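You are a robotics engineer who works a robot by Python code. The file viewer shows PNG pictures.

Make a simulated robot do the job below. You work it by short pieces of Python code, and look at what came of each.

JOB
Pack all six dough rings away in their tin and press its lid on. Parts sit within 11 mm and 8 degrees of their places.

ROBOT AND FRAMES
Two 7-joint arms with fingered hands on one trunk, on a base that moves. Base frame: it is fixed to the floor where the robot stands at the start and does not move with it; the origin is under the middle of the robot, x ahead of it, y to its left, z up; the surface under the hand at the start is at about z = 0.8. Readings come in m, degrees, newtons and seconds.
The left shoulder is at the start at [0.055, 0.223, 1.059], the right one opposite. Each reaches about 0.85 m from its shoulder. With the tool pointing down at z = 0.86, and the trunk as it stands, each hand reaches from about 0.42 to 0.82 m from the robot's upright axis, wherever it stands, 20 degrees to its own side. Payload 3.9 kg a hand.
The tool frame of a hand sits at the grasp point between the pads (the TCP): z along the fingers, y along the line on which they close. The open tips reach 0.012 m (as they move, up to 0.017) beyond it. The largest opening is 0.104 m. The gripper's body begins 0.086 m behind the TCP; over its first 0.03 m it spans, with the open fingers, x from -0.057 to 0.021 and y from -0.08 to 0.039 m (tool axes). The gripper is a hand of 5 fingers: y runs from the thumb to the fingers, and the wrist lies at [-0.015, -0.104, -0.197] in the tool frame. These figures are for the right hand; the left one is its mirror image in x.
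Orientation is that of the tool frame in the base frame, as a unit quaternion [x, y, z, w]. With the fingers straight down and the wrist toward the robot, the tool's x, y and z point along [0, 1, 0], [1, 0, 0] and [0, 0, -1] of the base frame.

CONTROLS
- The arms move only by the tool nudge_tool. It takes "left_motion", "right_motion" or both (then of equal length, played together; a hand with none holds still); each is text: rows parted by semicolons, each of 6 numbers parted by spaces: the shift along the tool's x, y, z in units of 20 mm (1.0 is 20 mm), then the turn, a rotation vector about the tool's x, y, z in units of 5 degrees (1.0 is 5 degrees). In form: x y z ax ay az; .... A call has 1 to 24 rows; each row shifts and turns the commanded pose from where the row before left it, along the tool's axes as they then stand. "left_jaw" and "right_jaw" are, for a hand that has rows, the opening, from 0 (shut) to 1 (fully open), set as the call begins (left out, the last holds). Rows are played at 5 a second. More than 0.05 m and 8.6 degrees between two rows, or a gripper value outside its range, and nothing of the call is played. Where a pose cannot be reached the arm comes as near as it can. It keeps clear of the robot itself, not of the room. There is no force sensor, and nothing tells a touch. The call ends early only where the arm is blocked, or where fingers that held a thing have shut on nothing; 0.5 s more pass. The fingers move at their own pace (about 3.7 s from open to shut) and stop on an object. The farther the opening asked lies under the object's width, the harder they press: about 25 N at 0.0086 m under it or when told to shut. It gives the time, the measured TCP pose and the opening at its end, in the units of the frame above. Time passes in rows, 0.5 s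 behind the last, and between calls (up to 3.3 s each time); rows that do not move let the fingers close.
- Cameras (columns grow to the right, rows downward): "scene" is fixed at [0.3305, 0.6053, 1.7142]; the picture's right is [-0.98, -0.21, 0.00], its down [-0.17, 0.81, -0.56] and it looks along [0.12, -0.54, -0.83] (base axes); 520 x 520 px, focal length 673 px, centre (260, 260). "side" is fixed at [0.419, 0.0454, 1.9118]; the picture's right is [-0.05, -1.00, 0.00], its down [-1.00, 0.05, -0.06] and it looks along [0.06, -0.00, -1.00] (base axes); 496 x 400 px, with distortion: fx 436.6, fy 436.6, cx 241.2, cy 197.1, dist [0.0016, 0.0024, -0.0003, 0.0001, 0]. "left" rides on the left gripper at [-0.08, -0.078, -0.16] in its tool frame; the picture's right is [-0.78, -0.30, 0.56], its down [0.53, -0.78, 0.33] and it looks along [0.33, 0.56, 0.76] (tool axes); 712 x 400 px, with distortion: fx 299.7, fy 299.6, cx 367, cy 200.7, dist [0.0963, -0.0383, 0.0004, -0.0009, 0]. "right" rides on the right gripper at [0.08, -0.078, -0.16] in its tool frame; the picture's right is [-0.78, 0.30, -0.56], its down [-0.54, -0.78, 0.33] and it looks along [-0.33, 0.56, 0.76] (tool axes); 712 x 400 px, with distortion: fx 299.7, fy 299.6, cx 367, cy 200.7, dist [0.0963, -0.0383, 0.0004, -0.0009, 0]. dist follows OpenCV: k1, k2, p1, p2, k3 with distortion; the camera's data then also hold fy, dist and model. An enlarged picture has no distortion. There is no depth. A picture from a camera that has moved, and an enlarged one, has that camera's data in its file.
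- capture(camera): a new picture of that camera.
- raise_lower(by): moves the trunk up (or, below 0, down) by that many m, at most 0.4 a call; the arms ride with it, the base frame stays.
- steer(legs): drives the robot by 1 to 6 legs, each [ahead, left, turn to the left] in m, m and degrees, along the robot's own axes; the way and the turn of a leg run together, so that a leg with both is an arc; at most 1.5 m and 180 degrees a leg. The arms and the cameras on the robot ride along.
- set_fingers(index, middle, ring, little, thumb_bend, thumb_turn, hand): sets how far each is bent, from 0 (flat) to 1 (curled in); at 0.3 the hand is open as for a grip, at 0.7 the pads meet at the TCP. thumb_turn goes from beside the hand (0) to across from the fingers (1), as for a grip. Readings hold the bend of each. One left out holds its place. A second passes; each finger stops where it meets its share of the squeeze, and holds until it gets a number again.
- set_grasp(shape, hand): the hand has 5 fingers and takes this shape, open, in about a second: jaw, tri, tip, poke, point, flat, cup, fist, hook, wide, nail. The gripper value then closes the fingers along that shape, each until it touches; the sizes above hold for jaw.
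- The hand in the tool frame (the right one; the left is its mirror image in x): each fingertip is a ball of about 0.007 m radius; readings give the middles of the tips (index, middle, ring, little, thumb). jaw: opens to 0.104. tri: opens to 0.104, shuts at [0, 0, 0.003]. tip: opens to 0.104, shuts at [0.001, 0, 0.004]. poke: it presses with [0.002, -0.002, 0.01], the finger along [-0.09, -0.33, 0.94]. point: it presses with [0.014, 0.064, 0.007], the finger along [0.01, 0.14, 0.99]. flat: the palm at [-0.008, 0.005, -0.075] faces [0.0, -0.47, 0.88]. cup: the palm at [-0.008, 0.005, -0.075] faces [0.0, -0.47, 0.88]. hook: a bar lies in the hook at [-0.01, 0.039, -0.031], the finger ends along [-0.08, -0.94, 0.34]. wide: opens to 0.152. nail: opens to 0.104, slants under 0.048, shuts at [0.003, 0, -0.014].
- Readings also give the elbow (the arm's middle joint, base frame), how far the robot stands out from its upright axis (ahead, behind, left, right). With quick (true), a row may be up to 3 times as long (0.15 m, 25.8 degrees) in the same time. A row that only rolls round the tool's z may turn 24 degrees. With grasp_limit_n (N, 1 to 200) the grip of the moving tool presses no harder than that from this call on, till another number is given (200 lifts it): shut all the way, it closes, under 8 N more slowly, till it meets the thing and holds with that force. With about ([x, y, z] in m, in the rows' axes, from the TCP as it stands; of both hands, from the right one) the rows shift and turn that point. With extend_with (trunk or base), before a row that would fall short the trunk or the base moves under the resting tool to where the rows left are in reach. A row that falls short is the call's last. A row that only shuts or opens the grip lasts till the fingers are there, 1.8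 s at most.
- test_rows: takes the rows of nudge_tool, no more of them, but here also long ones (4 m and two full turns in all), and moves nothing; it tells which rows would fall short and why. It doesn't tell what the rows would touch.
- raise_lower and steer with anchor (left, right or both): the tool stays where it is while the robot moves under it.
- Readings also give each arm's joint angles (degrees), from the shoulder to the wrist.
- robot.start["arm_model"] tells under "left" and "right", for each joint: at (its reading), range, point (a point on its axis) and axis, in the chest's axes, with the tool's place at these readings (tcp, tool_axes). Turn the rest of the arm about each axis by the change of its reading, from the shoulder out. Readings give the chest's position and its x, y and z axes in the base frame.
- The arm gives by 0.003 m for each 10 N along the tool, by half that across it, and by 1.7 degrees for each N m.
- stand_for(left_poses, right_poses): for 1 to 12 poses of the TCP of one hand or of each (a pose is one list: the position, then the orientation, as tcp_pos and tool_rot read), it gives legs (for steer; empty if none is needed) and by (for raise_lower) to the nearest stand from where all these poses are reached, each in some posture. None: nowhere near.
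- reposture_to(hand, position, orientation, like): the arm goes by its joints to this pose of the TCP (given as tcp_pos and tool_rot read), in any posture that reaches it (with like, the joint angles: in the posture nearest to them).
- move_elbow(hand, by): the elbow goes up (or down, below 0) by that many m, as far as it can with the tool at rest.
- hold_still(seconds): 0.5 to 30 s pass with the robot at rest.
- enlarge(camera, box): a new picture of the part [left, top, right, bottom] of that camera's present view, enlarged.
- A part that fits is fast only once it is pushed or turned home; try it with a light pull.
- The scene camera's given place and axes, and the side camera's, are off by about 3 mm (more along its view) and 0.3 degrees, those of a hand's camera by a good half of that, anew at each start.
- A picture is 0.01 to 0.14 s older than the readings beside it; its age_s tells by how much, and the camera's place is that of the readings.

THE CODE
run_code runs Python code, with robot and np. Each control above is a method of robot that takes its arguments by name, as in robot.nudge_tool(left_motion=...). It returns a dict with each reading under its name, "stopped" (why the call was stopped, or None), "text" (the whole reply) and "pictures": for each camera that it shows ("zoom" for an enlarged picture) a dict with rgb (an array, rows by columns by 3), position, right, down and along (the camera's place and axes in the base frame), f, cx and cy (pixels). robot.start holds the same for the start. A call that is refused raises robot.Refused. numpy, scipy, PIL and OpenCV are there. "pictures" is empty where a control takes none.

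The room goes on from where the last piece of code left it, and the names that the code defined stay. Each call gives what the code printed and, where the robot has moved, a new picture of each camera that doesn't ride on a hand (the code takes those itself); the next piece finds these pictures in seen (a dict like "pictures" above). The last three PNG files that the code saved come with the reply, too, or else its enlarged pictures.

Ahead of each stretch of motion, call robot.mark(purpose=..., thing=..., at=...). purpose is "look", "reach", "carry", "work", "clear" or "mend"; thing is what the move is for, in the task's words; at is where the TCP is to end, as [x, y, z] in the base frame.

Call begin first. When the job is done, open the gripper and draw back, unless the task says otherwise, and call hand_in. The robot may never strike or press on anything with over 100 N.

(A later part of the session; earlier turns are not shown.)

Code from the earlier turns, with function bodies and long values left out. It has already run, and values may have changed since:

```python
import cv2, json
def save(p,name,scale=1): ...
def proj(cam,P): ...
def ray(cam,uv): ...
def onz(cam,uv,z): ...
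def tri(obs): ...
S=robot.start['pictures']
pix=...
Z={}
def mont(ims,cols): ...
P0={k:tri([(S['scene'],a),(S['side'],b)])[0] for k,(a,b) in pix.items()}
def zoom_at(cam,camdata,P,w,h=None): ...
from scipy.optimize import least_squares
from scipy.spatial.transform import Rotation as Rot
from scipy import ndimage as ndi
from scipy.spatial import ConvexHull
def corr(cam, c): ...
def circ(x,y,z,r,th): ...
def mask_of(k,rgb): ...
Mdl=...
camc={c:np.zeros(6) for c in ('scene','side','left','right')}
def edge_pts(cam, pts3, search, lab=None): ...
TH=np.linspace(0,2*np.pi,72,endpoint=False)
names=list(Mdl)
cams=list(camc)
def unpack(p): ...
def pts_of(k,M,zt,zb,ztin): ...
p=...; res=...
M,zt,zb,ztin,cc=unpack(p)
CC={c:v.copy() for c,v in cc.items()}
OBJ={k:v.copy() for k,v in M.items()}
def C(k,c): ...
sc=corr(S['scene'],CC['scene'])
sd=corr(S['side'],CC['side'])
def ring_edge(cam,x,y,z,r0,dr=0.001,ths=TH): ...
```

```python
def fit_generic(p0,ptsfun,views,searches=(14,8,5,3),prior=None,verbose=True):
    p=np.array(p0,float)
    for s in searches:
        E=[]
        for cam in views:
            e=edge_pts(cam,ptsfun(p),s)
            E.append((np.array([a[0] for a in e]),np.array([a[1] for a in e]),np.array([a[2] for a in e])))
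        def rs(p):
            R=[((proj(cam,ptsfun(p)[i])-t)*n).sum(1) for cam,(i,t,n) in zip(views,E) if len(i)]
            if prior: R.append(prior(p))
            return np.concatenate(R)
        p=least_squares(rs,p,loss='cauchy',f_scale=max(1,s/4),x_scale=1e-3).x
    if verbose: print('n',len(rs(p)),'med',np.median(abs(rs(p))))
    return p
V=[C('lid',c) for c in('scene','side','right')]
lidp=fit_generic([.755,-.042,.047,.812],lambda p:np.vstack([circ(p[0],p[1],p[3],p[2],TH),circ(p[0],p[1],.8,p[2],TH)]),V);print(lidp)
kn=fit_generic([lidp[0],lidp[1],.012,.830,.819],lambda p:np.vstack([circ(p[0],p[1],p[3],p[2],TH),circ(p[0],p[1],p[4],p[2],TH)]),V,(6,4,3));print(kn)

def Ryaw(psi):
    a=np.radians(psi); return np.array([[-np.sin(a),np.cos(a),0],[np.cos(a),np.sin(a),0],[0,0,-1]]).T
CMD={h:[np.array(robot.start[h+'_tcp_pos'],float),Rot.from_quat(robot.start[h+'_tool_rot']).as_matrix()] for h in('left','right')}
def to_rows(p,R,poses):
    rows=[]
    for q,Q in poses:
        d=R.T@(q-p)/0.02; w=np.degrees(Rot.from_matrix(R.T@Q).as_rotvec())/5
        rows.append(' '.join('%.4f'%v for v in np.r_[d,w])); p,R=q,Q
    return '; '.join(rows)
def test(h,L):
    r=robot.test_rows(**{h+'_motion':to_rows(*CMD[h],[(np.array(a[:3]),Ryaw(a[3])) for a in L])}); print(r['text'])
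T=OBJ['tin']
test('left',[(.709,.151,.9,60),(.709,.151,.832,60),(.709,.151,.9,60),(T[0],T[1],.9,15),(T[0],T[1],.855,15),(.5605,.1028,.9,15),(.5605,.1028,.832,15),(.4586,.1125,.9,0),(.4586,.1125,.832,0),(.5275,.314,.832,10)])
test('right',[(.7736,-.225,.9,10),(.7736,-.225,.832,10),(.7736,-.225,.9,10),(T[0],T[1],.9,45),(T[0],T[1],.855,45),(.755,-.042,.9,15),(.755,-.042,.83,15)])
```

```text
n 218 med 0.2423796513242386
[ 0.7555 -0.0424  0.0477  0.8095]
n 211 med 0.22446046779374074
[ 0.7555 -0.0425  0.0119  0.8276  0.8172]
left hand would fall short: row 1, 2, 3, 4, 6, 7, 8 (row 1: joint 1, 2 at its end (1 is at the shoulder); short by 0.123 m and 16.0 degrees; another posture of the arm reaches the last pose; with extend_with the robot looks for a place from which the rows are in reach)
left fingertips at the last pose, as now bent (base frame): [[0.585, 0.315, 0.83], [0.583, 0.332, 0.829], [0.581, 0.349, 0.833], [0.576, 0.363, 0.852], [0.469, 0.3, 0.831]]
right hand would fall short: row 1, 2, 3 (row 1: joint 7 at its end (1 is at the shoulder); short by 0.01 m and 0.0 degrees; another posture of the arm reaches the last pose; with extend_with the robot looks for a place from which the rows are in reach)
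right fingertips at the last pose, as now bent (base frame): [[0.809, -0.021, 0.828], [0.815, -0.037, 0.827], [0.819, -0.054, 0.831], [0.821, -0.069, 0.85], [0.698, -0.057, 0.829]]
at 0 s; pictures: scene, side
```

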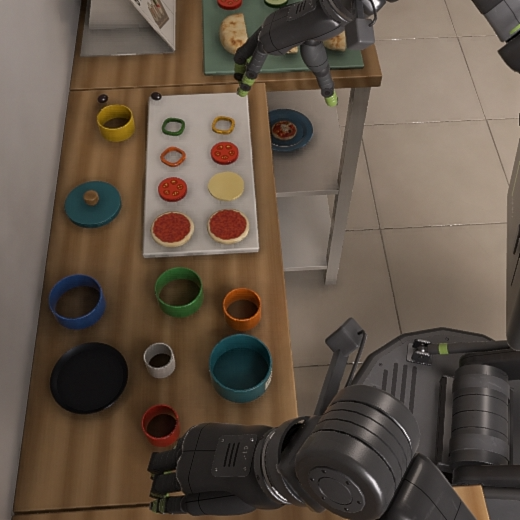

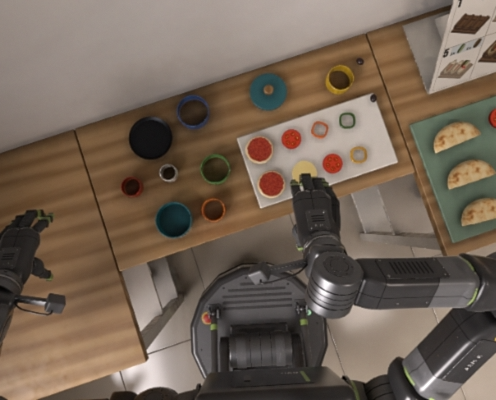

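```python
AM=robot.start['arm_model']
CH=[np.array(robot.start['chest position']),np.array(robot.start['chest axes']).T]
def fk(h,q,full=False):
    m=AM[h];R=np.eye(3);t=np.zeros(3);pts=[];axs=[]
    for i in range(7):
        a=np.array(m['axis'][i]);a=a/np.linalg.norm(a);pt=np.array(m['point'][i])
        pts.append(CH[0]+CH[1]@(R@pt+t));axs.append(CH[1]@R@a)
        Ri=Rot.from_rotvec(a*np.radians(q[i]-m['at'][i])).as_matrix()
        t=R@(pt-Ri@pt)+t;R=R@Ri
    p=CH[0]+CH[1]@(R@np.array(m['tcp'])+t);Q=CH[1]@R@np.array(m['tool_axes']).T
    return (p,Q,np.array(pts),np.array(axs)) if full else (p,Q)
for h in AM: print(fk(h,AM[h]['at'],True))
def ik(h,p,Q,q0,it=80,center=True):
    rg=np.array(AM[h]['range']);q=np.array(q0,float)
    for n in range(it):
        pp,QQ,pts,axs=fk(h,q,True)
        e=np.r_[p-pp,0.3*Rot.from_matrix(Q@QQ.T).as_rotvec()]
        J=np.vstack([np.cross(axs,pp-pts).T,0.3*axs.T])
        dq=J.T@np.linalg.solve(J@J.T+1e-4*np.eye(6),e)
        dq=np.degrees(dq);dq*=min(1,20/max(abs(dq).max(),1e-9))
        q=np.clip(q+dq,rg[:,0],rg[:,1])
        if np.linalg.norm(e)<1e-4:break
    return q,np.linalg.norm(e)
rng=np.random.default_rng(0)
def sols(h,p,Q,n=40):
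    rg=np.array(AM[h]['range']);out=[]
    for i in range(n):
        q,e=ik(h,np.array(p),Q,rng.uniform(rg[:,0],rg[:,1]),50)
        if e<1e-3: out.append((fk(h,q,True)[2][3],q,np.minimum(q-rg[:,0],rg[:,1]-q).min()))
    return sorted(out,key=lambda a:a[0][2])
for a in [(.709,.151,.832,55),(T[0],T[1],.86,0),(T[0],T[1],.86,-30),(.4586,.1125,.832,-30)]:
    print(a)
    for el,q,m in sols('left',a[:3],Ryaw(a[3])): print('  ',np.round(el,2),np.round(q),round(m))
```

```text
(array([0.3964, 0.4235, 1.0513]), array([[-0.    ,  1.0001,  0.    ],
       [ 1.    ,  0.    ,  0.0005],
       [ 0.0004, -0.    , -1.0001]]), array([[0.0547, 0.1529, 1.0604],
       [0.0547, 0.2225, 1.0604],
       [0.0545, 0.3207, 1.0613],
       [0.0696, 0.55  , 1.0755],
       [0.1452, 0.5265, 1.1345],
       [0.2919, 0.4384, 1.2485],
       [0.325 , 0.4384, 1.2046]]), array([[-0.    , -1.    , -0.    ],
       [ 0.945 ,  0.    ,  0.3271],
       [ 0.0029, -1.    , -0.0084],
       [ 0.6168,  0.0083, -0.7871],
       [-0.7133,  0.4289, -0.5543],
       [-0.3424, -0.9033, -0.2585],
       [-0.6019, -0.0004,  0.7986]]))
(array([ 0.4313, -0.0659,  1.0996]), array([[ 0.0009,  1.    , -0.0004],
       [ 1.    , -0.0009,  0.0013],
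       [ 0.0013, -0.0004, -1.    ]]), array([[ 0.0548, -0.1541,  1.0604],
       [ 0.0548, -0.2236,  1.0604],
       [ 0.1248, -0.2738,  1.1077],
       [ 0.295 , -0.374 ,  1.2259],
       [ 0.3159, -0.2825,  1.2567],
       [ 0.327 , -0.0811,  1.2969],
       [ 0.36  , -0.0811,  1.2529]]), array([[-0.    , -1.    , -0.    ],
       [ 0.5592, -0.    , -0.8291],
       [ 0.7126, -0.5109,  0.4807],
       [-0.6137, -0.1219,  0.7801],
       [ 0.0535,  0.9793,  0.1952],
       [-0.7884,  0.1614, -0.5936],
       [ 0.6015,  0.0005, -0.7989]]))
(0.709, 0.151, 0.832, 55)
   [0.35 0.15 0.95] [  75.  -13.   -7.   43.  147.   94. -117.] 10
   [0.35 0.12 0.95] [ 75. -20.  12.  43. -52. -89.  57.] 3
   [0.35 0.11 0.95] [ 75. -20.  13.  43. -53. -88.  57.] 3
   [0.35 0.11 0.95] [  75.  -20.   14.   43.  126.   88. -123.] 3
   [0.37 0.19 0.96] [ 78.  -4. -32.  43.  -7. -97.  72.] 18
   [0.34 0.1  0.96] [ 76. -23.  22.  43. -61. -86.  55.] 0
   [0.37 0.21 0.98] [ 82.   1. -48.  43.  10. -97.  79.] 18
   [0.37 0.22 0.99] [  84.    2.  -55.   43. -163.   96.  -98.] 1
   [0.38 0.22 0.99] [  86.    3.  -60.   43. -158.   96.  -96.] 6
   [0.38 0.23 1.  ] [  87.    4.  -66.   43. -152.   95.  -95.] 12
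   [0.38 0.22 1.09] [ 106.    3. -120.   43. -100.   78.  -82.] 26
   [0.38 0.22 1.1 ] [ 108.    2. -125.   43.  -96.   77.  -82.] 22
   [0.38 0.21 1.11] [ 110.    1. -132.   43.   91.  -74.   98.] 15
   [0.38 0.21 1.11] [ 111.   -0. -135.   43.   94.  -72.   98.] 12
(np.float64(0.43885214137170186), np.float64(0.2104314783042477), 0.86, 0)
   [0.22 0.39 0.83] [  40.   31.  -18.  135.   31. -115.   37.] 0
   [0.22 0.39 0.83] [  40.   31.  -18.  135.   31. -115.   37.] 0
   [0.22 0.46 0.91] [  52.   50.  -36.  135. -136.  102. -124.] 9
   [0.22 0.48 0.93] [ 57.  53. -43. 135.  46. -98.  59.] 9
   [0.22 0.49 0.96] [  62.   56.  -49.  135. -132.   95. -118.] 9
   [0.22 0.49 0.97] [  66.   58.  -53.  135. -131.   93. -116.] 9
   [0.22 0.5  0.99] [ 73.  60. -62. 135.  50. -89.  67.] 9
   [0.22 0.5  1.09] [ 112.   62. -106.  135. -125.   73. -101.] 9
   [0.22 0.48 1.17] [ 136.   55. -134.  135.   56.  -61.   89.] 9
   [0.22 0.48 1.17] [ 137.   55. -135.  135.   56.  -60.   89.] 9
   [0.22 0.46 1.21] [ 145.   49. -145.  135.   56.  -53.   95.] 2
   [0.22 0.46 1.22] [ 146.   47. -147.  135. -124.   52.  -84.] 0
   [0.22 0.46 1.22] [ 146.   47. -147.  135. -124.   52.  -84.] 0
   [0.22 0.46 1.22] [ 146.   47. -147.  135. -124.   52.  -84.] 0
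   [0.22 0.46 1.22] [ 146.   47. -147.  135. -124.   52.  -84.] 0
   [0.22 0.43 1.25] [ -29.  139.   26.  135. -126.   45.  -78.] 8
   [0.22 0.4  1.28] [-24. 147.  19. 135.  51. -38. 111.] 0
   [0.22 0.4  1.28] [-24. 147.  19. 135.  51. -38. 111.] 0
(np.float64(0.43885214137170186), np.float64(0.2104314783042477), 0.86, -30)
   [0.2  0.39 0.82] [  37.   32.   -7.  129. -130.  106. -172.] 0
   [0.2  0.39 0.82] [  37.   32.   -7.  129. -129.  106. -172.] 0
   [0.2  0.4  0.83] [  37.   34.   -8.  129. -128.  104. -170.] 2
   [0.2  0.43 0.85] [ 39.  40. -12. 129.  55. -99.  13.] 15
   [0.19 0.48 0.9 ] [ 44.  52. -24. 129.  61. -87.  21.] 15
   [0.19 0.5  0.95] [ 54.  61. -37. 129.  64. -78.  26.] 15
   [0.19 0.5  0.95] [ 54.  61. -38. 129.  64. -78.  26.] 15
   [0.18 0.51 0.97] [  60.   64.  -46.  129. -114.   73. -152.] 15
   [0.18 0.52 1.06] [  98.   70.  -89.  129. -111.   58. -145.] 15
   [0.18 0.52 1.11] [-56. 112.  61. 130.  71. -49.  39.] 10
   [0.18 0.52 1.11] [ 124.   68. -119.  129.   71.  -48.   39.] 15
   [0.19 0.51 1.14] [ 136.   64. -134.  129. -109.   42. -138.] 13
   [0.2  0.45 1.25] [-24. 135.  17. 130.  66. -20.  59.] 12
   [0.2  0.45 1.25] [-24. 135.  16. 130.  65. -20.  60.] 12
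   [0.2  0.45 1.25] [-24. 136.  16. 130.  65. -19.  60.] 11
(0.4586, 0.1125, 0.832, -30)
   [0.21 0.21 0.77] [  35.   -2.   -8.  125. -164.  115.  170.] 0
   [0.22 0.22 0.77] [  35.   -0.   -9.  125. -163.  114.  172.] 0
   [0.23 0.31 0.8 ] [  39.   17.  -21.  125. -148.  106. -170.] 2
   [0.25 0.41 0.88] [  53.   37.  -41.  125. -134.   90. -150.] 19
   [0.26 0.42 0.89] [  56.   39.  -45.  125. -132.   88. -148.] 19
   [0.26 0.43 0.91] [ 60.  42. -50. 125.  49. -84.  35.] 19
   [0.27 0.45 0.95] [ 69.  47. -61. 125.  52. -78.  41.] 19
   [0.27 0.46 0.98] [  76.   49.  -70.  125. -126.   73. -136.] 19
   [0.27 0.46 1.02] [  87.   51.  -82.  125. -124.   67. -131.] 19
   [0.28 0.46 1.04] [  94.   51.  -91.  125. -123.   63. -128.] 19
   [0.28 0.46 1.09] [ 108.   49. -107.  125.   57.  -55.   58.] 19
   [0.28 0.45 1.11] [ -66.  132.   66.  125. -122.   51. -119.] 0
   [0.28 0.45 1.11] [-66. 132.  66. 125.  58. -51.  61.] 0
   [0.28 0.45 1.14] [-60. 134.  59. 125.  57. -47.  65.] 6
   [0.28 0.44 1.15] [ -57.  136.   55.  125. -123.   45. -113.] 9
   [0.28 0.43 1.16] [ 126.   43. -129.  125.   57.  -42.   69.] 18
   [0.28 0.41 1.2 ] [ 133.   37. -138.  125.   54.  -35.   77.] 9
   [0.28 0.4  1.21] [ 135.   36. -140.  125. -127.   33. -101.] 7
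   [0.28 0.39 1.22] [ -42.  147.   36.  125. -129.   30.  -96.] 0
   [0.28 0.39 1.22] [ -42.  147.   36.  125. -129.   30.  -96.] 0
at 0 s; pictures: none, as the robot has not moved
```

```python
from scipy.spatial.transform import Slerp
def path(p0,R0,wps,step=0.03,astep=6.5,blend=0.03,ease=True):
    # wps: list of (pos,R); rounded corners, eased ends
    P=[np.array(p0,float)]+[np.array(w[0],float) for w in wps];Rs=[R0]+[w[1] for w in wps]
    sl=Slerp(np.arange(len(P)),Rot.from_matrix(np.array(Rs)))
    X=[np.r_[p,i] for i,p in enumerate(P)];D=[X[0]];cur=X[0]
    for i in range(1,len(X)):
        if i<len(X)-1:
            l1=np.linalg.norm(P[i]-P[i-1]);l2=np.linalg.norm(P[i+1]-P[i])
            b=blend[i-1] if hasattr(blend,'__len__') else blend
            a=X[i]+(X[i-1]-X[i])*min(b/max(l1,1e-6),.5);c=X[i]+(X[i+1]-X[i])*min(b/max(l2,1e-6),.5)
            D+=[cur+(a-cur)*t for t in np.linspace(0,1,20)[1:]]
            D+=[(1-t)**2*a+2*t*(1-t)*X[i]+t*t*c for t in np.linspace(0,1,20)[1:]];cur=c
        else: D+=[cur+(X[i]-cur)*t for t in np.linspace(0,1,20)[1:]]
    D=np.array(D);D[:,3]=np.clip(D[:,3],0,len(P)-1);RR=sl(D[:,3])
    ds=np.maximum(np.linalg.norm(np.diff(D[:,:3],axis=0),axis=1)/step,np.degrees((RR[:-1].inv()*RR[1:]).magnitude())/astep)+1e-9
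    s=np.r_[0,np.cumsum(ds)];L=s[-1]
    if ease and L>2.2:
        n=int(np.ceil(L-2.1))+4;w=np.ones(n);w[[0,-1]]=.35;w[[1,-2]]=.7
    else: n=max(1,int(np.ceil(L)));w=np.ones(n)
    ss=np.cumsum(w)/w.sum()*L
    Y=np.stack([np.interp(ss,s,D[:,j]) for j in range(4)],1)
    return [(y[:3],sl(y[3]).as_matrix()) for y in Y]
def W(x,y,z,psi): return (np.array([x,y,z],float),Ryaw(psi))
def testp(h,poses):
    r=robot.test_rows(**{h+'_motion':to_rows(*CMD[h],poses)}); print(len(poses),r['text'].split('\n')[0])
for psi in (40,50,60):
    testp('left',path(*CMD['left'],[W(.70,.15,.9,psi),W(.709,.151,.832,psi)],step=.035))
    testp('left',path(*CMD['left'],[W(.48,.33,.93,5),W(.70,.15,.9,psi),W(.709,.151,.832,psi)],step=.035,blend=[.1,.03]))
for psi in (0,10,20,30):
    testp('right',path(*CMD['right'],[W(.7736,-.225,.89,psi),W(.7736,-.225,.832,psi)],step=.035))
```

```text
17 left hand would fall short: row 12, 13, 14, 15, 16 (row 12: joint 1, 2 at its end (1 is at the shoulder); short by 0.023 m and 2.0 degrees; another posture of the arm reaches the last pose; with extend_with the robot looks for a place from which the rows are in reach)
17 left hand would fall short: row 12, 13, 14, 15, 16 (row 12: joint 1, 2 at its end (1 is at the shoulder); short by 0.011 m and 1.0 degrees; another posture of the arm reaches the last pose; with extend_with the robot looks for a place from which the rows are in reach)
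17 left hand would fall short: row 11, 12, 13, 14, 15, 16 (row 11: joint 1, 2 at its end (1 is at the shoulder); short by 0.005 m and 1.0 degrees; another posture of the arm reaches the last pose; with extend_with the robot looks for a place from which the rows are in reach)
17 left hand would fall short: row 12, 13, 14, 15, 16 (row 12: joint 1, 2 at its end (1 is at the shoulder); short by 0.023 m and 4.0 degrees; another posture of the arm reaches the last pose; with extend_with the robot looks for a place from which the rows are in reach)
17 left hand would fall short: row 11, 12, 13, 14, 15, 17 (row 11: joint 1, 2 at its end (1 is at the shoulder); short by 0.018 m and 2.0 degrees; another posture of the arm reaches the last pose; with extend_with the robot looks for a place from which the rows are in reach)
18 left hand would fall short: row 12, 13, 14, 15, 16, 17, 18 (row 12: joint 1, 2 at its end (1 is at the shoulder); short by 0.008 m and 2.0 degrees; another posture of the arm reaches the last pose; with extend_with the robot looks for a place from which the rows are in reach)
16 every row is in reach
16 right hand would fall short: row 14 (row 14: joint 7 at its end (1 is at the shoulder); short by 0.017 m and 0.0 degrees; another posture of the arm reaches the last pose; with extend_with the robot looks for a place from which the rows are in reach)
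16 right hand would fall short: row 13, 14 (row 13: joint 7 at its end (1 is at the shoulder); short by 0.034 m and 2.0 degrees; another posture of the arm reaches the last pose; with extend_with the robot looks for a place from which the rows are in reach)
16 right hand would fall short: row 11, 12, 13, 14 (row 11: joint 7 at its end (1 is at the shoulder); short by 0.006 m and 1.0 degrees; the last pose is in reach with the trunk moved by -0.15 m; with extend_with the robot looks for a place from which the rows are in reach)
at 0 s; pictures: scene, side
```

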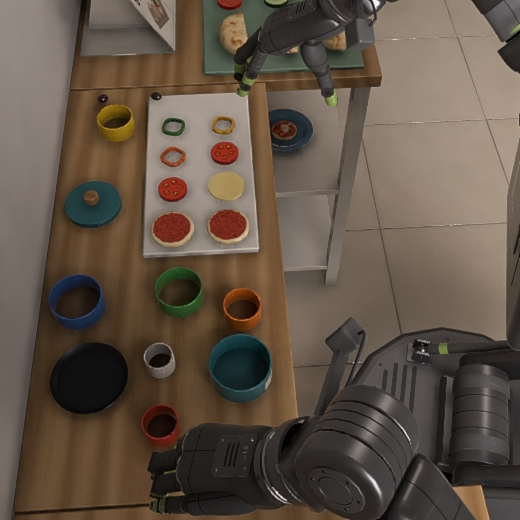

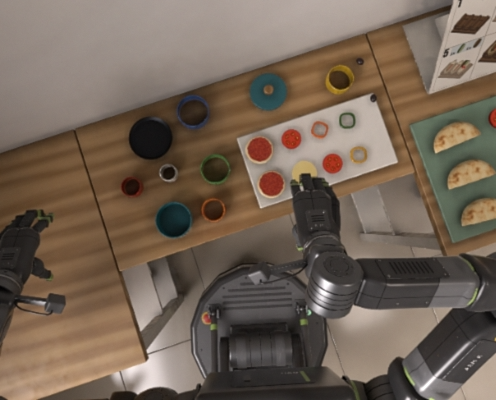

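```python
NW=np.array([0.9637,0.267,0]);WALL=0.7885
tgt=np.array([.668,.155,.915]);
for el,q,m in sols('left',tgt,Ryaw(50),60):
    if q[5]<0: print('  ',np.round(el,2),np.round(q),round(m))
q1,e=ik('left',tgt,Ryaw(50),[85,15,-70,65,35,-95,85]);print(q1,e,fk('left',q1,True)[2][3])
q0=np.array(AM['left']['at'])
box=np.array([[x,y,z] for x in(-.024,.058) for y in(-.068,.074) for z in(-.1,.011)])
for t in np.linspace(0,1,11):
    p,Q,pts,_=fk('left',q0+(q1-q0)*t,True);B=p+box@Q.T
    print(round(t,1),p,Q[:,2],'wall',round(WALL-(B@NW).max(),3),'zmin',round(B[:,2].min(),3),'elbow',pts[3],'cam',p+Q@[-.08,-.078,-.16])
```

```text
[0.35 0.15 0.94] [  73.  -13.   -7.   64.  -34. -108.   48.] 7
   [0.35 0.16 0.94] [  73.  -10.  -12.   64.  -29. -109.   50.] 6
   [0.34 0.11 0.94] [  73.  -20.    5.   64.  -47. -103.   42.] 3
   [0.34 0.1  0.95] [  73.  -23.   11.   64.  -53. -100.   39.] 0
   [0.34 0.1  0.95] [  73.  -23.   11.   64.  -53. -100.   39.] 0
   [0.37 0.26 0.99] [  84.    9.  -48.   64.   16. -112.   75.] 3
   [0.38 0.28 1.03] [  92.   14.  -66.   64.   35. -107.   85.] 8
   [0.38 0.29 1.06] [  97.   16.  -77.   64.   45. -104.   90.] 11
   [0.37 0.3  1.11] [107.  16. -96.  64.  62. -95.  96.] 20
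   [0.36 0.28 1.16] [ 119.   13. -118.   64.   81.  -84.  100.] 29
   [0.34 0.22 1.22] [ 131.    2. -147.   64.  108.  -66.   98.] 0
[  92.9805   14.24    -67.9283   64.4039   36.8442 -106.7586   85.8003] 1.773805595176788e-06 [0.3759 0.2852 1.0346]
0.0 [0.3964 0.4235 1.0513] [ 0.      0.0005 -1.0001] wall 0.207 zmin 1.04 elbow [0.0696 0.55   1.0755] cam [0.3184 0.3434 1.2113]
0.1 [0.4207 0.4399 1.0178] [-0.0229 -0.1583 -0.9872] wall 0.18 zmin 0.995 elbow [0.0885 0.548  1.0355] cam [0.3601 0.3752 1.1917]
0.2 [0.4493 0.4409 0.9801] [-0.0504 -0.2916 -0.9553] wall 0.151 zmin 0.944 elbow [0.1157 0.5394 1.0008] cam [0.4064 0.3932 1.1644]
0.3 [0.4812 0.4262 0.9429] [-0.0849 -0.3909 -0.9166] wall 0.117 zmin 0.897 elbow [0.1494 0.5245 0.9735] cam [0.4563 0.3936 1.1337]
0.4 [0.5145 0.3978 0.9102] [-0.1247 -0.4512 -0.8837] wall 0.087 zmin 0.857 elbow [0.1876 0.5035 0.955 ] cam [0.5073 0.375  1.1039]
0.5 [0.547  0.3591 0.8849] [-0.1642 -0.4707 -0.8669] wall 0.063 zmin 0.829 elbow [0.2279 0.4769 0.9463] cam [0.5558 0.3388 1.0788]
0.6 [0.5769 0.3146 0.8688] [-0.1945 -0.4494 -0.872 ] wall 0.044 zmin 0.814 elbow [0.2676 0.4454 0.9475] cam [0.5985 0.2884 1.061 ]
0.7 [0.6035 0.2689 0.8627] [-0.2043 -0.3883 -0.8986] wall 0.032 zmin 0.813 elbow [0.3043 0.4096 0.9582] cam [0.6327 0.2288 1.0514]
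0.8 [0.6272 0.2259 0.8675] [-0.1817 -0.2896 -0.9398] wall 0.025 zmin 0.828 elbow [0.3358 0.3704 0.9774] cam [0.6574 0.1654 1.0506]
0.9 [0.6486 0.1878 0.8843] [-0.1156 -0.1576 -0.9808] wall 0.023 zmin 0.858 elbow [0.3601 0.3286 1.0035] cam [0.6726 0.1027 1.0583]
1.0 [0.668 0.155 0.915] [-0.      0.     -1.0001] wall 0.029 zmin 0.904 elbow [0.3759 0.2852 1.0346] cam [0.6791 0.0438 1.075 ]
at 0 s; pictures: none, as the robot has not moved
```

```python
for mid in [(.42,.34,.92,0),(.42,.34,.92,20),(.42,.28,.95,0),(.45,.40,.90,30),(.44,.3,.92,-15)]:
    print(mid,end=' ');testp('left',path(*CMD['left'],[W(*mid),W(.70,.15,.9,55),W(.709,.151,.832,55)],step=.035,blend=[.06,.03]))
for tg,psi,like in [((.53,.30,1.0),20,[85,50,-60,100,55,-105,65]),((.56,.26,.99),25,[90,40,-70,95,55,-105,75]),((.6,.22,.98),35,[100,30,-85,85,55,-100,85])]:
    q1,e=ik('left',np.array(tg),Ryaw(psi),like);print(tg,q1,e)
    for t in np.linspace(0,1,6):
        p,Q,pts,_=fk('left',q0+(q1-q0)*t,True);B=p+box@Q.T
        print('   ',round(t,1),p,Q[:,2],'wall',round(WALL-(B@NW).max(),3),'zmin',round(B[:,2].min(),3),'elbow',pts[3])
```

```text
(0.42, 0.34, 0.92, 0) 18 every row is in reach
(0.42, 0.34, 0.92, 20) 18 left hand would fall short: row 12, 13, 14, 15, 16, 17, 18 (row 12: joint 1, 2 at its end (1 is at the shoulder); short by 0.004 m and 0.0 degrees; another posture of the arm reaches the last pose; with extend_with the robot looks for a place from which the rows are in reach)
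(0.42, 0.28, 0.95, 0) 18 left hand would fall short: row 13, 14, 15, 16, 18 (row 13: joint 1, 2 at its end (1 is at the shoulder); short by 0.038 m and 6.0 degrees; another posture of the arm reaches the last pose; with extend_with the robot looks for a place from which the rows are in reach)
(0.45, 0.4, 0.9, 30) 18 left hand would fall short: row 13, 14, 15, 16, 17, 18 (row 13: joint 1, 2 at its end (1 is at the shoulder); short by 0.035 m and 2.0 degrees; another posture of the arm reaches the last pose; with extend_with the robot looks for a place from which the rows are in reach)
(0.44, 0.3, 0.92, -15) 21 left hand would fall short: row 15, 16, 17, 18, 19, 20 (row 15: joint 1, 2 at its end (1 is at the shoulder); short by 0.017 m and 4.0 degrees; another posture of the arm reaches the last pose; with extend_with the robot looks for a place from which the rows are in reach)
(0.53, 0.3, 1.0) [  91.4616   54.4244  -54.0078  108.6903   58.9533 -104.7822   59.933 ] 7.676406807778316e-07
    0.0 [0.3964 0.4235 1.0513] [ 0.      0.0005 -1.0001] wall 0.207 zmin 1.04 elbow [0.0696 0.55   1.0755]
    0.2 [0.4145 0.4258 1.0189] [-0.0274 -0.0971 -0.995 ] wall 0.189 zmin 1.0 elbow [0.0911 0.548  1.0397]
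    0.4 [0.4411 0.4081 0.9939] [-0.0507 -0.1557 -0.9866] wall 0.169 zmin 0.969 elbow [0.1264 0.5396 1.0155]
    0.6 [0.472  0.3762 0.9814] [-0.0635 -0.1612 -0.9849] wall 0.149 zmin 0.955 elbow [0.1704 0.525  1.0073]
    0.8 [0.5027 0.3377 0.9835] [-0.0517 -0.1084 -0.9928] wall 0.131 zmin 0.961 elbow [0.2166 0.5048 1.0175]
    1.0 [0.53 0.3  1.  ] [-0.      0.     -1.0001] wall 0.122 zmin 0.989 elbow [0.2582 0.4796 1.0456]
(0.56, 0.26, 0.99) [  97.3697   46.899   -64.4534  103.0493   56.766  -104.3367   68.9891] 1.0526275289061057e-06
    0.0 [0.3964 0.4235 1.0513] [ 0.      0.0005 -1.0001] wall 0.207 zmin 1.04 elbow [0.0696 0.55   1.0755]
    0.2 [0.4208 0.4236 1.0106] [-0.0381 -0.1417 -0.9892] wall 0.183 zmin 0.988 elbow [0.0965 0.5468 1.0327]
    0.4 [0.4555 0.3967 0.9794] [-0.0736 -0.2246 -0.9717] wall 0.157 zmin 0.948 elbow [0.1411 0.5344 1.006 ]
    0.6 [0.4938 0.3522 0.9646] [-0.0957 -0.2292 -0.9687] wall 0.129 zmin 0.931 elbow [0.1949 0.5133 1.0014]
    0.8 [0.5294 0.3027 0.9682] [-0.0797 -0.1517 -0.9853] wall 0.11 zmin 0.941 elbow [0.2484 0.4845 1.0209]
    1.0 [0.56 0.26 0.99] [-0.      0.     -1.0001] wall 0.102 zmin 0.979 elbow [0.2919 0.4494 1.0626]
(0.6, 0.22, 0.98) [ 106.4972   36.8929  -79.9719   91.4772   58.659  -101.9851   81.9969] 7.561466053648836e-07
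    0.0 [0.3964 0.4235 1.0513] [ 0.      0.0005 -1.0001] wall 0.207 zmin 1.04 elbow [0.0696 0.55   1.0755]
    0.2 [0.4306 0.4192 0.9999] [-0.0555 -0.2216 -0.9736] wall 0.173 zmin 0.97 elbow [0.1045 0.5448 1.0239]
    0.4 [0.4768 0.377  0.9608] [-0.1145 -0.344  -0.932 ] wall 0.134 zmin 0.918 elbow [0.162  0.526  0.9962]
    0.6 [0.5234 0.3147 0.9433] [-0.1562 -0.3433 -0.9262] wall 0.101 zmin 0.898 elbow [0.2283 0.4946 1.0004]
    0.8 [0.5638 0.2559 0.9486] [-0.1324 -0.2229 -0.9659] wall 0.082 zmin 0.914 elbow [0.2874 0.4528 1.0372]
    1.0 [0.6  0.22 0.98] [-0.      0.     -1.0001] wall 0.074 zmin 0.969 elbow [0.3257 0.4035 1.1   ]
at 0 s; pictures: scene, side
```

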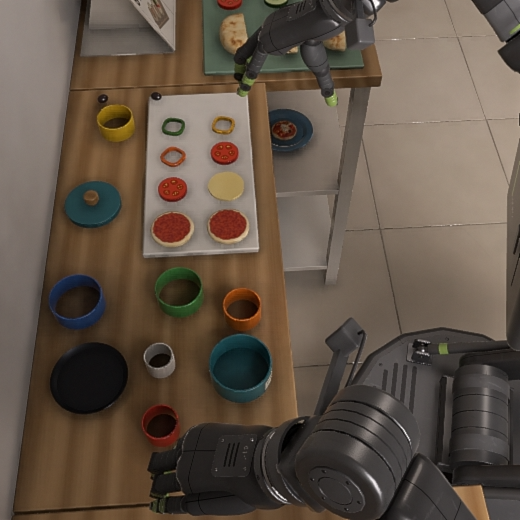

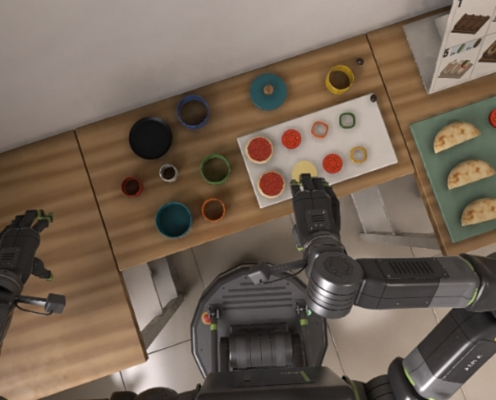

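```python
def show(r,h):
    print('t',r['time_s'],'stopped',r['stopped'])
    for k in('tcp_pos','tool_rot','opening','bend','fingertips','joint angles','elbow'): print(' ',k,np.array(r[h+'_'+k]).tolist())
    print('  chest',r['chest position'],r['robot x, y, heading'])
robot.mark(purpose='reach',thing='blue dough ring (the largest)',at=[.709,.151,.832])
r=robot.set_grasp(shape='tri',hand='left');show(r,'left')
r=robot.reposture_to(hand='left',position=[.56,.26,.99],orientation=Rot.from_matrix(Ryaw(25)).as_quat().tolist(),like=[97,47,-64,103,57,-104,69]);show(r,'left')
CMD['left']=list(W(.56,.26,.99,25))
print(r['text'])
pl=robot.capture(camera='left')['pictures']['left'];save(pl,'l.png',1.5)
```

```text
t 0.9 stopped None
  tcp_pos [0.3966, 0.4276, 1.0494]
  tool_rot [0.707, 0.707, -0.001, 0.0]
  opening 0.1021
  bend [0.31, 0.3, 0.92, 0.92, 0.3, 0.97]
  fingertips [[-0.0078, 0.0579, 0.0022], [0.0084, 0.0597, 0.0038], [0.025, -0.0079, -0.0497], [0.036, -0.0096, -0.0548], [0.0003, -0.0593, 0.0021]]
  joint angles [28.0, 90.6, 18.9, 115.2, 91.0, -90.7, 25.4]
  elbow [0.0686, 0.5485, 1.074]
  chest [0.016, 0.001, 1.066] [-0.0013, -0.0008, 0.0]
t 4.7 stopped None
  tcp_pos [0.5595, 0.2598, 0.99]
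  tool_rot [0.539, 0.842, 0.0, -0.002]
  opening 0.1021
  bend [0.31, 0.3, 0.95, 0.96, 0.3, 0.97]
  fingertips [[-0.0078, 0.0579, 0.0022], [0.0084, 0.0597, 0.0038], [0.0256, -0.007, -0.0558], [0.0366, -0.0079, -0.0614], [-0.0002, -0.06, 0.0024]]
  joint angles [97.0, 46.6, -63.4, 103.3, 56.5, -105.2, 68.7]
  elbow [0.2942, 0.4498, 1.0634]
  chest [0.0174, 0.0016, 1.0656] [-0.0013, -0.0008, 0.0]
time_s: 4.7
left_tcp_pos: [0.5595, 0.2598, 0.99]
left_tool_rot: [0.539, 0.842, 0.0, -0.002]
left_opening: 0.1021
left_shape: tri
left_bend: [0.31, 0.3, 0.95, 0.96, 0.3, 0.97]
left_fingertips: [[-0.0078, 0.0579, 0.0022], [0.0084, 0.0597, 0.0038], [0.0256, -0.007, -0.0558], [0.0366, -0.0079, -0.0614], [-0.0002, -0.06, 0.0024]]
left_joint angles: [97.0, 46.6, -63.4, 103.3, 56.5, -105.2, 68.7]
left_elbow: [0.2942, 0.4498, 1.0634]
right_tcp_pos: [0.4322, -0.0649, 1.0986]
right_tool_rot: [0.708, 0.707, -0.001, -0.001]
right_opening: 0.1038
right_shape: jaw
right_bend: [0.3, 0.3, 0.3, 0.3, 0.3, 0.97]
right_fingertips: [[0.0057, 0.058, 0.0023], [-0.011, 0.0595, 0.0036], [-0.028, 0.0599, -0.0004], [-0.0425, 0.0573, -0.0188], [-0.0004, -0.0588, 0.0021]]
right_joint angles: [133.0, 30.6, -81.8, 111.6, -89.8, 97.2, -99.1]
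right_elbow: [0.2965, -0.3717, 1.2287]
trunk travel left (down, up): [-0.183, 0.209]
robot x, y, heading: [-0.0013, -0.0008, 0.0]
stands out: [0.629, 0.421, 0.527, 0.437]
chest position: [0.0174, 0.0016, 1.0656]
chest axes: [[0.9876, -0.0001, -0.1571], [0.0, 1.0, -0.0006], [0.1571, 0.0006, 0.9876]]
at 5 s; pictures: scene, side, l.png
```

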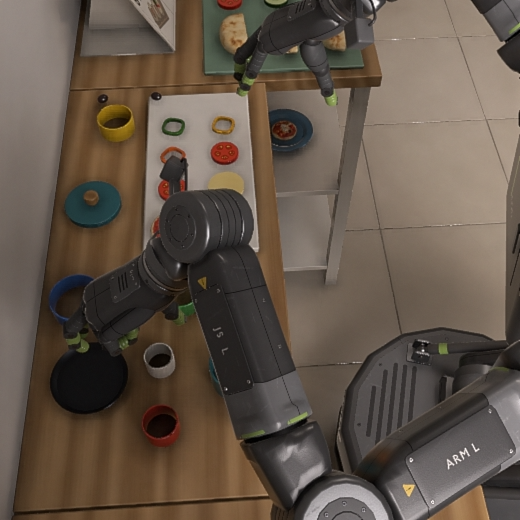

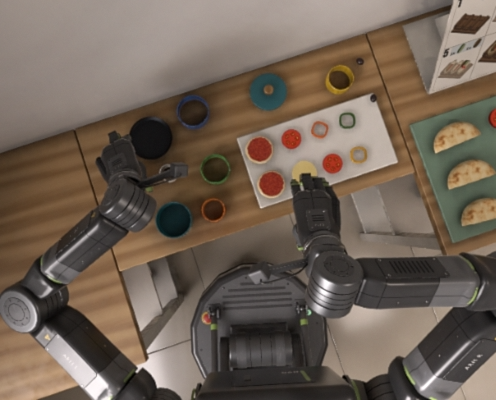

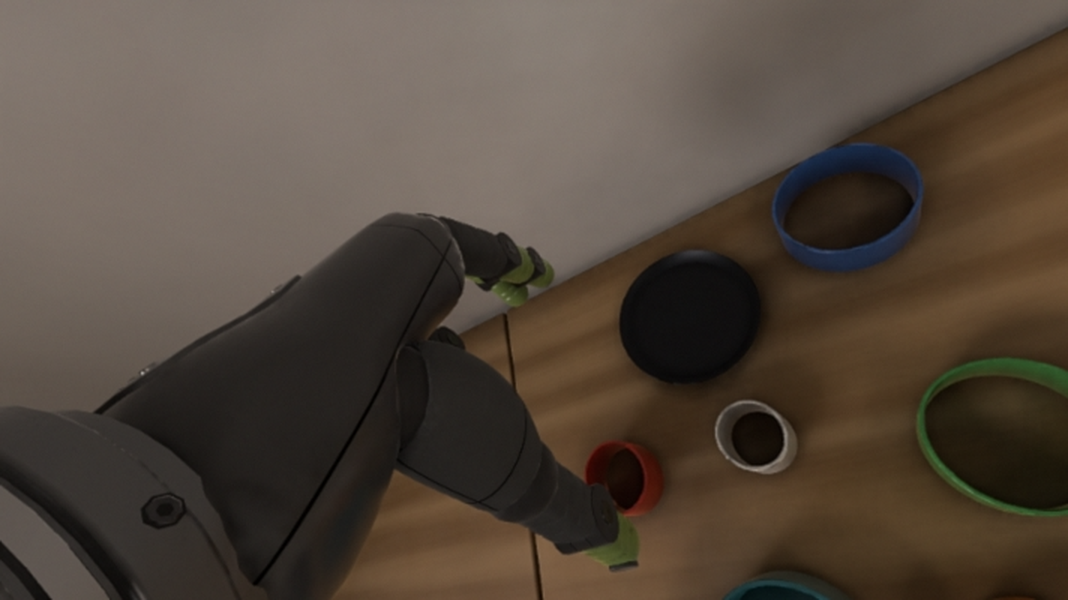

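```python
ZT,ZB,ZTIN=zt,zb,ztin
def cyl(x,y,r,z0,z1): return np.vstack([circ(x,y,z1,r,TH),circ(x,y,z0,r,TH)])
EXTRA=[]
for k,w in(('blue',90),('white',60),('green',110)):
    zc=zoom_at('left',pl,[*OBJ[k][:2],.815],w);EXTRA.append((k,'left',zc))
    q=fit_generic(OBJ[k][:2],lambda p:cyl(p[0],p[1],OBJ[k][2],ZB,ZT),[corr(zc,CC['left'])]);print(k,q-OBJ[k][:2])
    q=fit_generic([*OBJ[k][:2],0],lambda p:cyl(p[0],p[1],OBJ[k][2],ZB+p[2],ZT+p[2]),[corr(zc,CC['left'])]);print(k,q-[*OBJ[k][:2],0])
B=OBJ['blue']
for psi in(55,62,70):
    testp('left',path(*CMD['left'],[W(B[0]-.01,B[1],.9,psi),W(B[0],B[1],.832,psi)],step=.035))
```

```text
n 74 med 0.007072785382762681
blue [-0.0024  0.0005]
n 74 med 0.011293581791954064
blue [-0.0023  0.0005 -0.0002]
n 74 med 0.23880456378226006
white [-0.0021  0.0007]
n 74 med 0.24444123133291362
white [-0.0021  0.0005  0.0006]
n 49 med 0.03140829958169871
green [-0.0022  0.0007]
n 50 med 0.10563644419011048
green [-0.0023  0.0007  0.0001]
10 every row is in reach
10 every row is in reach
11 every row is in reach
at 5 s; pictures: scene, side, 054_zoom.png, 055_zoom.png, 056_zoom.png
```

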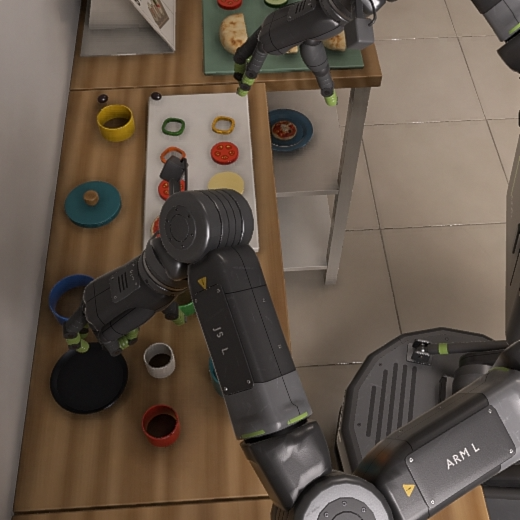

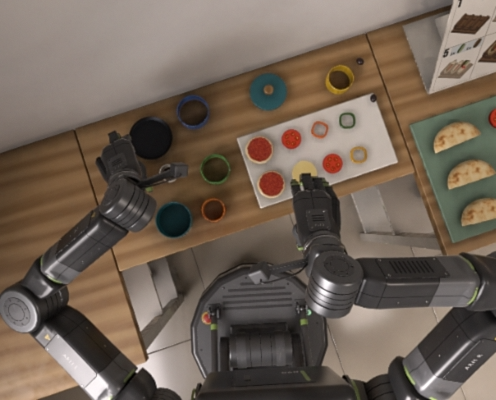

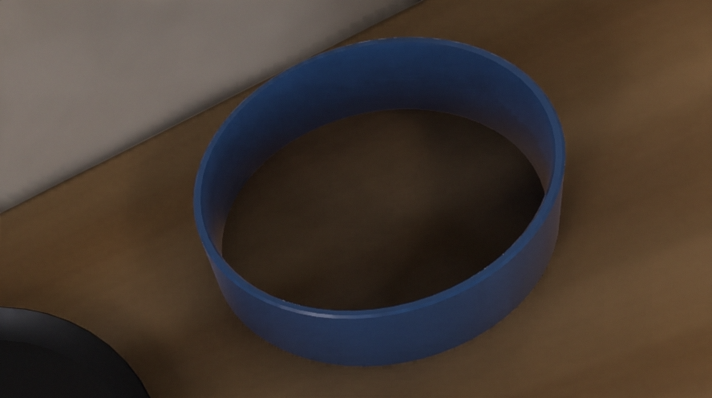

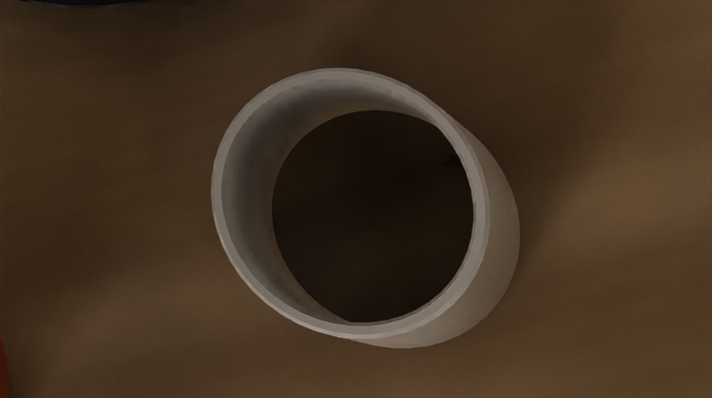

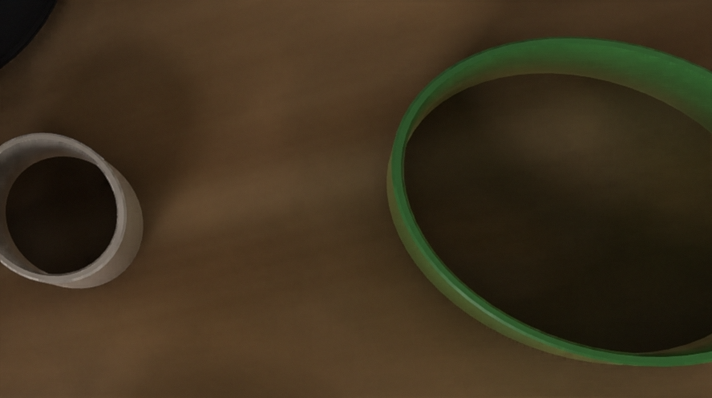

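```python
LAST={}
def go(h,wps,jaw=None,step=.035,blend=.03,ease=True,astep=6.5,extra=None,quiet=False,**kw):
    poses=path(*CMD[h],wps,step=step,blend=blend,ease=ease,astep=astep)
    if extra: poses=poses+extra
    return play({h:poses},{h:jaw},quiet=quiet,**kw)
def play(P,J={},quiet=False,**kw):
    n=max(len(v) for v in P.values());a=dict(kw)
    for h,v in P.items():
        v=v+[v[-1]]*(n-len(v));a[h+'_motion']=to_rows(*CMD[h],v)
        if J.get(h) is not None:a[h+'_jaw']=float(np.clip(J[h]/0.104,0,1))
    r=robot.nudge_tool(**a);LAST['r']=r
    for h,v in P.items():
        CMD[h]=[v[-1][0].copy(),v[-1][1].copy()]
        if not quiet: show(r,h)
        print('  err',h,np.array(r[h+'_tcp_pos'])-CMD[h][0],np.degrees((Rot.from_quat(r[h+'_tool_rot'])*Rot.from_matrix(CMD[h][1]).inv()).as_rotvec()))
    if r['stopped']: print(r['text'])
    return r
r=go('left',[W(B[0]-.008,B[1],.90,62),W(B[0]-.001,B[1],.860,62)],jaw=.095)
print(r['pictures'].keys())
pl=robot.capture(camera='left')['pictures']['left'];save(pl,'l.png',1.5)
zc=zoom_at('left',pl,[*B[:2],.825],160);EXTRA.append(('blue','left',zc))
q=fit_generic([*B[:2],0],lambda p:cyl(p[0],p[1],B[2],ZB+p[2],ZT+p[2]),[corr(zc,CC['left'])]);print(q-[*B[:2],0])
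```

```text
t 7.8 stopped None
  tcp_pos [0.7071, 0.1497, 0.8623]
  tool_rot [0.24, 0.971, 0.0, 0.0]
  opening 0.0941
  bend [0.34, 0.34, 0.95, 0.96, 0.35, 0.98]
  fingertips [[-0.0084, 0.0518, 0.0048], [0.0094, 0.0536, 0.0042], [0.0256, -0.007, -0.0558], [0.0367, -0.0088, -0.0619], [-0.0003, -0.0552, 0.003]]
  joint angles [93.6, 2.1, -72.7, 37.5, 35.8, -98.4, 91.2]
  elbow [0.3825, 0.2182, 1.0349]
  chest [0.0163, -0.0004, 1.065] [-0.0013, -0.0008, 0.0]
  err left [-0.0012 -0.0015  0.0023] [0.     0.     0.2332]
dict_keys([])
n 71 med 0.23019867508486969
[-0.0019 -0.0012  0.0008]
at 8 s; pictures: scene, side, l.png
```

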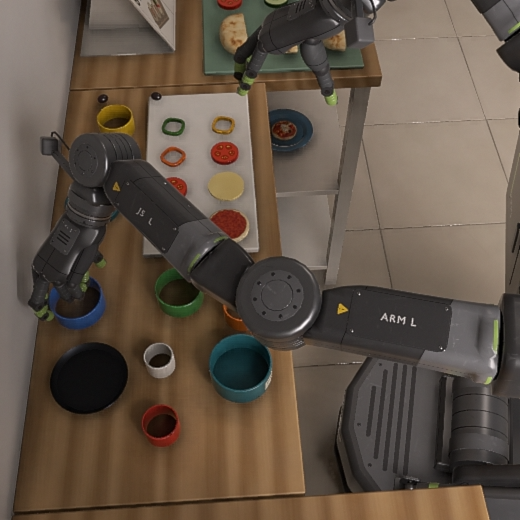

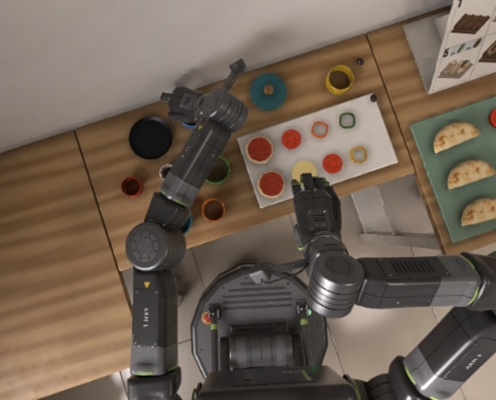

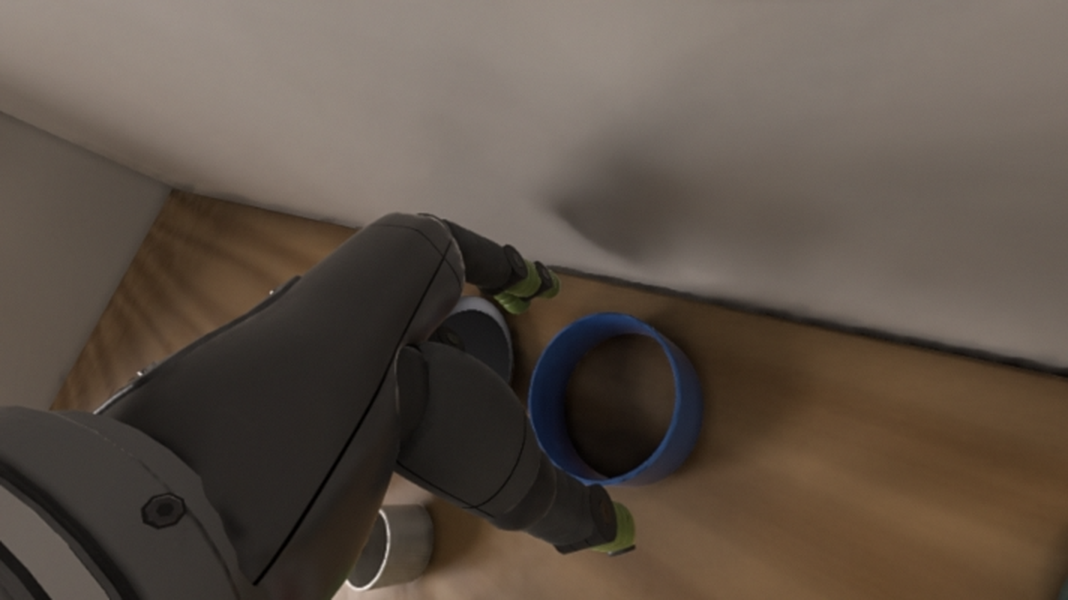

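```python
def tool_pose(h):
    r=LAST['r'];return np.array(r[h+'_tcp_pos']),Rot.from_quat(r[h+'_tool_rot']).as_matrix()
p,R=CMD['left']
r=go('left',[(p+[.0005,.001,-.033],R)],step=.012)
r=play({'left':[tuple(CMD['left'])]},{'left':0},grasp_limit_n=8)
pl=robot.capture(camera='left')['pictures']['left']
zc=zoom_at('left',pl,[*B[:2],.825],190)
q=fit_generic([*B[:2],0],lambda p:cyl(p[0],p[1],B[2],ZB+p[2],ZT+p[2]),[corr(zc,CC['left'])]);print(q-[*B[:2],0])
zs=zoom_at('scene',S['scene'],[*B[:2],.825],50)
```

```text
t 9.2 stopped None
  tcp_pos [0.7085, 0.151, 0.8275]
  tool_rot [0.24, 0.971, 0.0, 0.0]
  opening 0.0941
  bend [0.34, 0.34, 0.95, 0.96, 0.35, 0.98]
  fingertips [[-0.0084, 0.0518, 0.0048], [0.0094, 0.0536, 0.0042], [0.0256, -0.007, -0.0558], [0.0367, -0.0088, -0.0619], [-0.0003, -0.0552, 0.003]]
  joint angles [91.5, 2.0, -75.9, 36.3, 37.4, -94.7, 92.9]
  elbow [0.3823, 0.2165, 1.0185]
  chest [0.0165, -0.0005, 1.0647] [-0.0013, -0.0008, 0.0]
  err left [-0.0003 -0.0012  0.0005] [0.     0.     0.2332]
t 10.8 stopped None
  tcp_pos [0.7088, 0.1526, 0.8269]
  tool_rot [0.24, 0.971, 0.001, 0.0]
  opening 0.0794
  bend [0.34, 0.4, 0.98, 0.99, 0.43, 0.99]
  fingertips [[-0.0075, 0.0514, 0.0053], [0.0087, 0.0459, 0.004], [0.0249, -0.0071, -0.0596], [0.0366, -0.0071, -0.0659], [0.0001, -0.0421, 0.0032]]
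  joint angles [91.5, 2.1, -75.9, 36.4, 37.4, -94.8, 93.0]
  elbow [0.3802, 0.2145, 1.0183]
  chest [0.0164, -0.0005, 1.0647] [-0.0013, -0.0008, 0.0]
  err left [-0.      0.0004 -0.0001] [ 0.1112 -0.0277  0.2332]
n 45 med 0.19101100149792724
[0.0015 0.0034 0.0005]
at 11 s; pictures: scene, side, 068_zoom.png, 069_zoom.png
```

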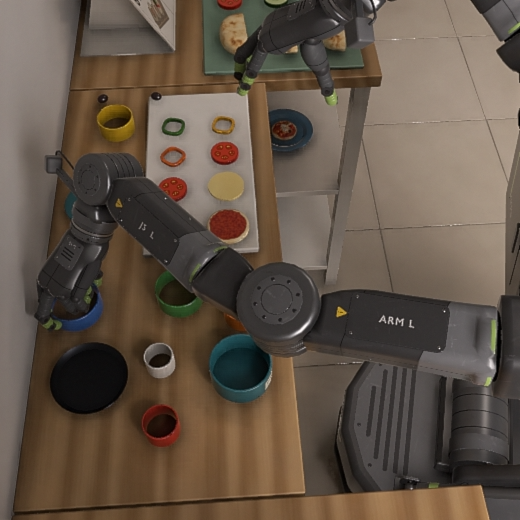

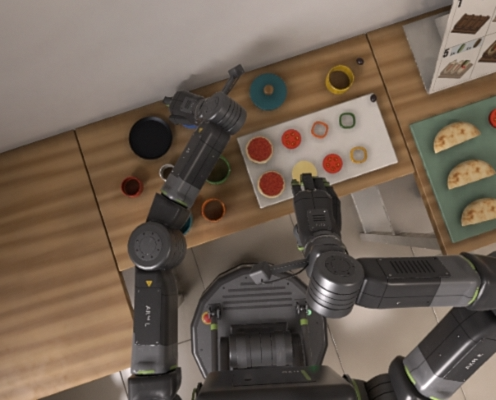

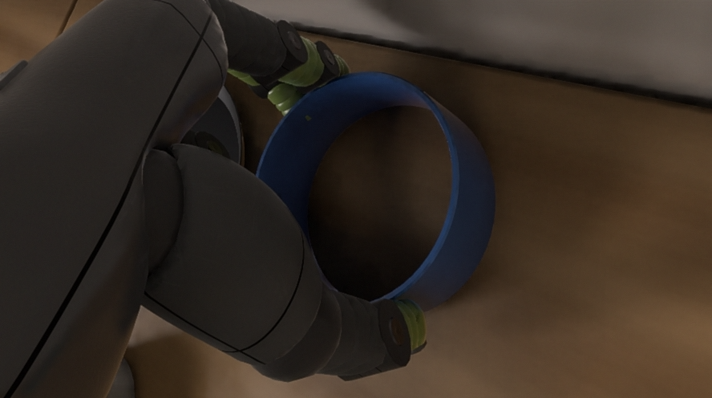

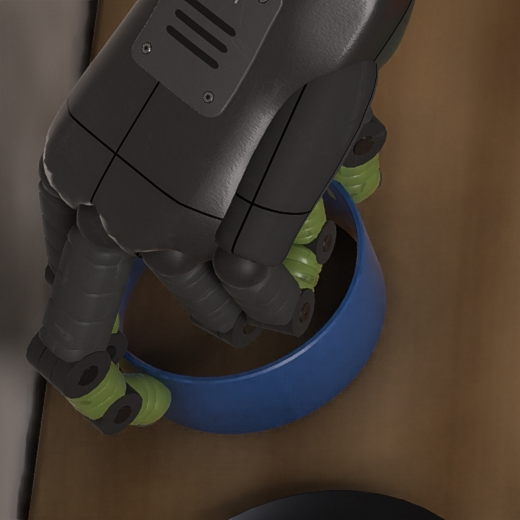

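```python
p,R=CMD['left']
wp=[(p+[-.003,0,.063],R),W(T[0]-.001,T[1],.895,15),W(T[0]-.001,T[1],.877,15)]
testp('left',path(*CMD['left'],wp,step=.03)+[W(T[0],T[1],.85,15)])
```

```text
15 every row is in reach
at 11 s; pictures: scene, side
```

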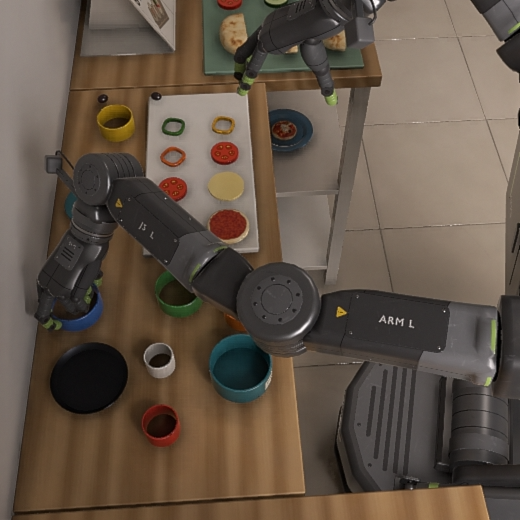

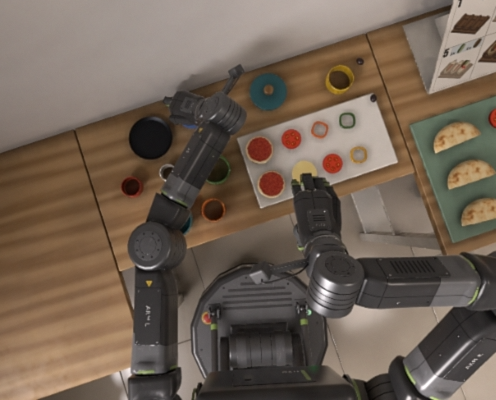

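```python
robot.mark(purpose='carry',thing='blue dough ring into the tin',at=[.435,.210,.854])
wp=[(p+[-.003,0,.063],R),W(.435,T[1],.895,15),W(.435,T[1],.878,15)]
r=go('left',wp,step=.03)
pl=robot.capture(camera='left')['pictures']['left']
pr=robot.capture(camera='right')['pictures']['right']
zl=zoom_at('left',pl,[*T[:2],.86],190)
zs=zoom_at('scene',S['scene'],[*T[:2],.84],55)
zr=zoom_at('right',pr,[*T[:2],.84],120)
```

```text
t 14.7 stopped None
  tcp_pos [0.4354, 0.2107, 0.8769]
  tool_rot [0.609, 0.793, 0.0, 0.0]
  opening 0.0797
  bend [0.34, 0.4, 1.0, 1.0, 0.43, 0.99]
  fingertips [[-0.0086, 0.0505, 0.0055], [0.0087, 0.0459, 0.004], [0.0252, -0.0043, -0.0663], [0.0375, -0.0054, -0.0699], [0.0001, -0.0421, 0.0032]]
  joint angles [90.2, 57.0, -76.1, 135.7, 53.8, -98.2, 87.6]
  elbow [0.2482, 0.4867, 1.0317]
  chest [0.0159, 0.0001, 1.0642] [-0.0013, -0.0008, 0.0]
  err left [ 0.0004  0.0003 -0.0011] [ 0.      0.     -0.0463]
at 15 s; pictures: scene, side, 076_zoom.png, 077_zoom.png, 078_zoom.png
```

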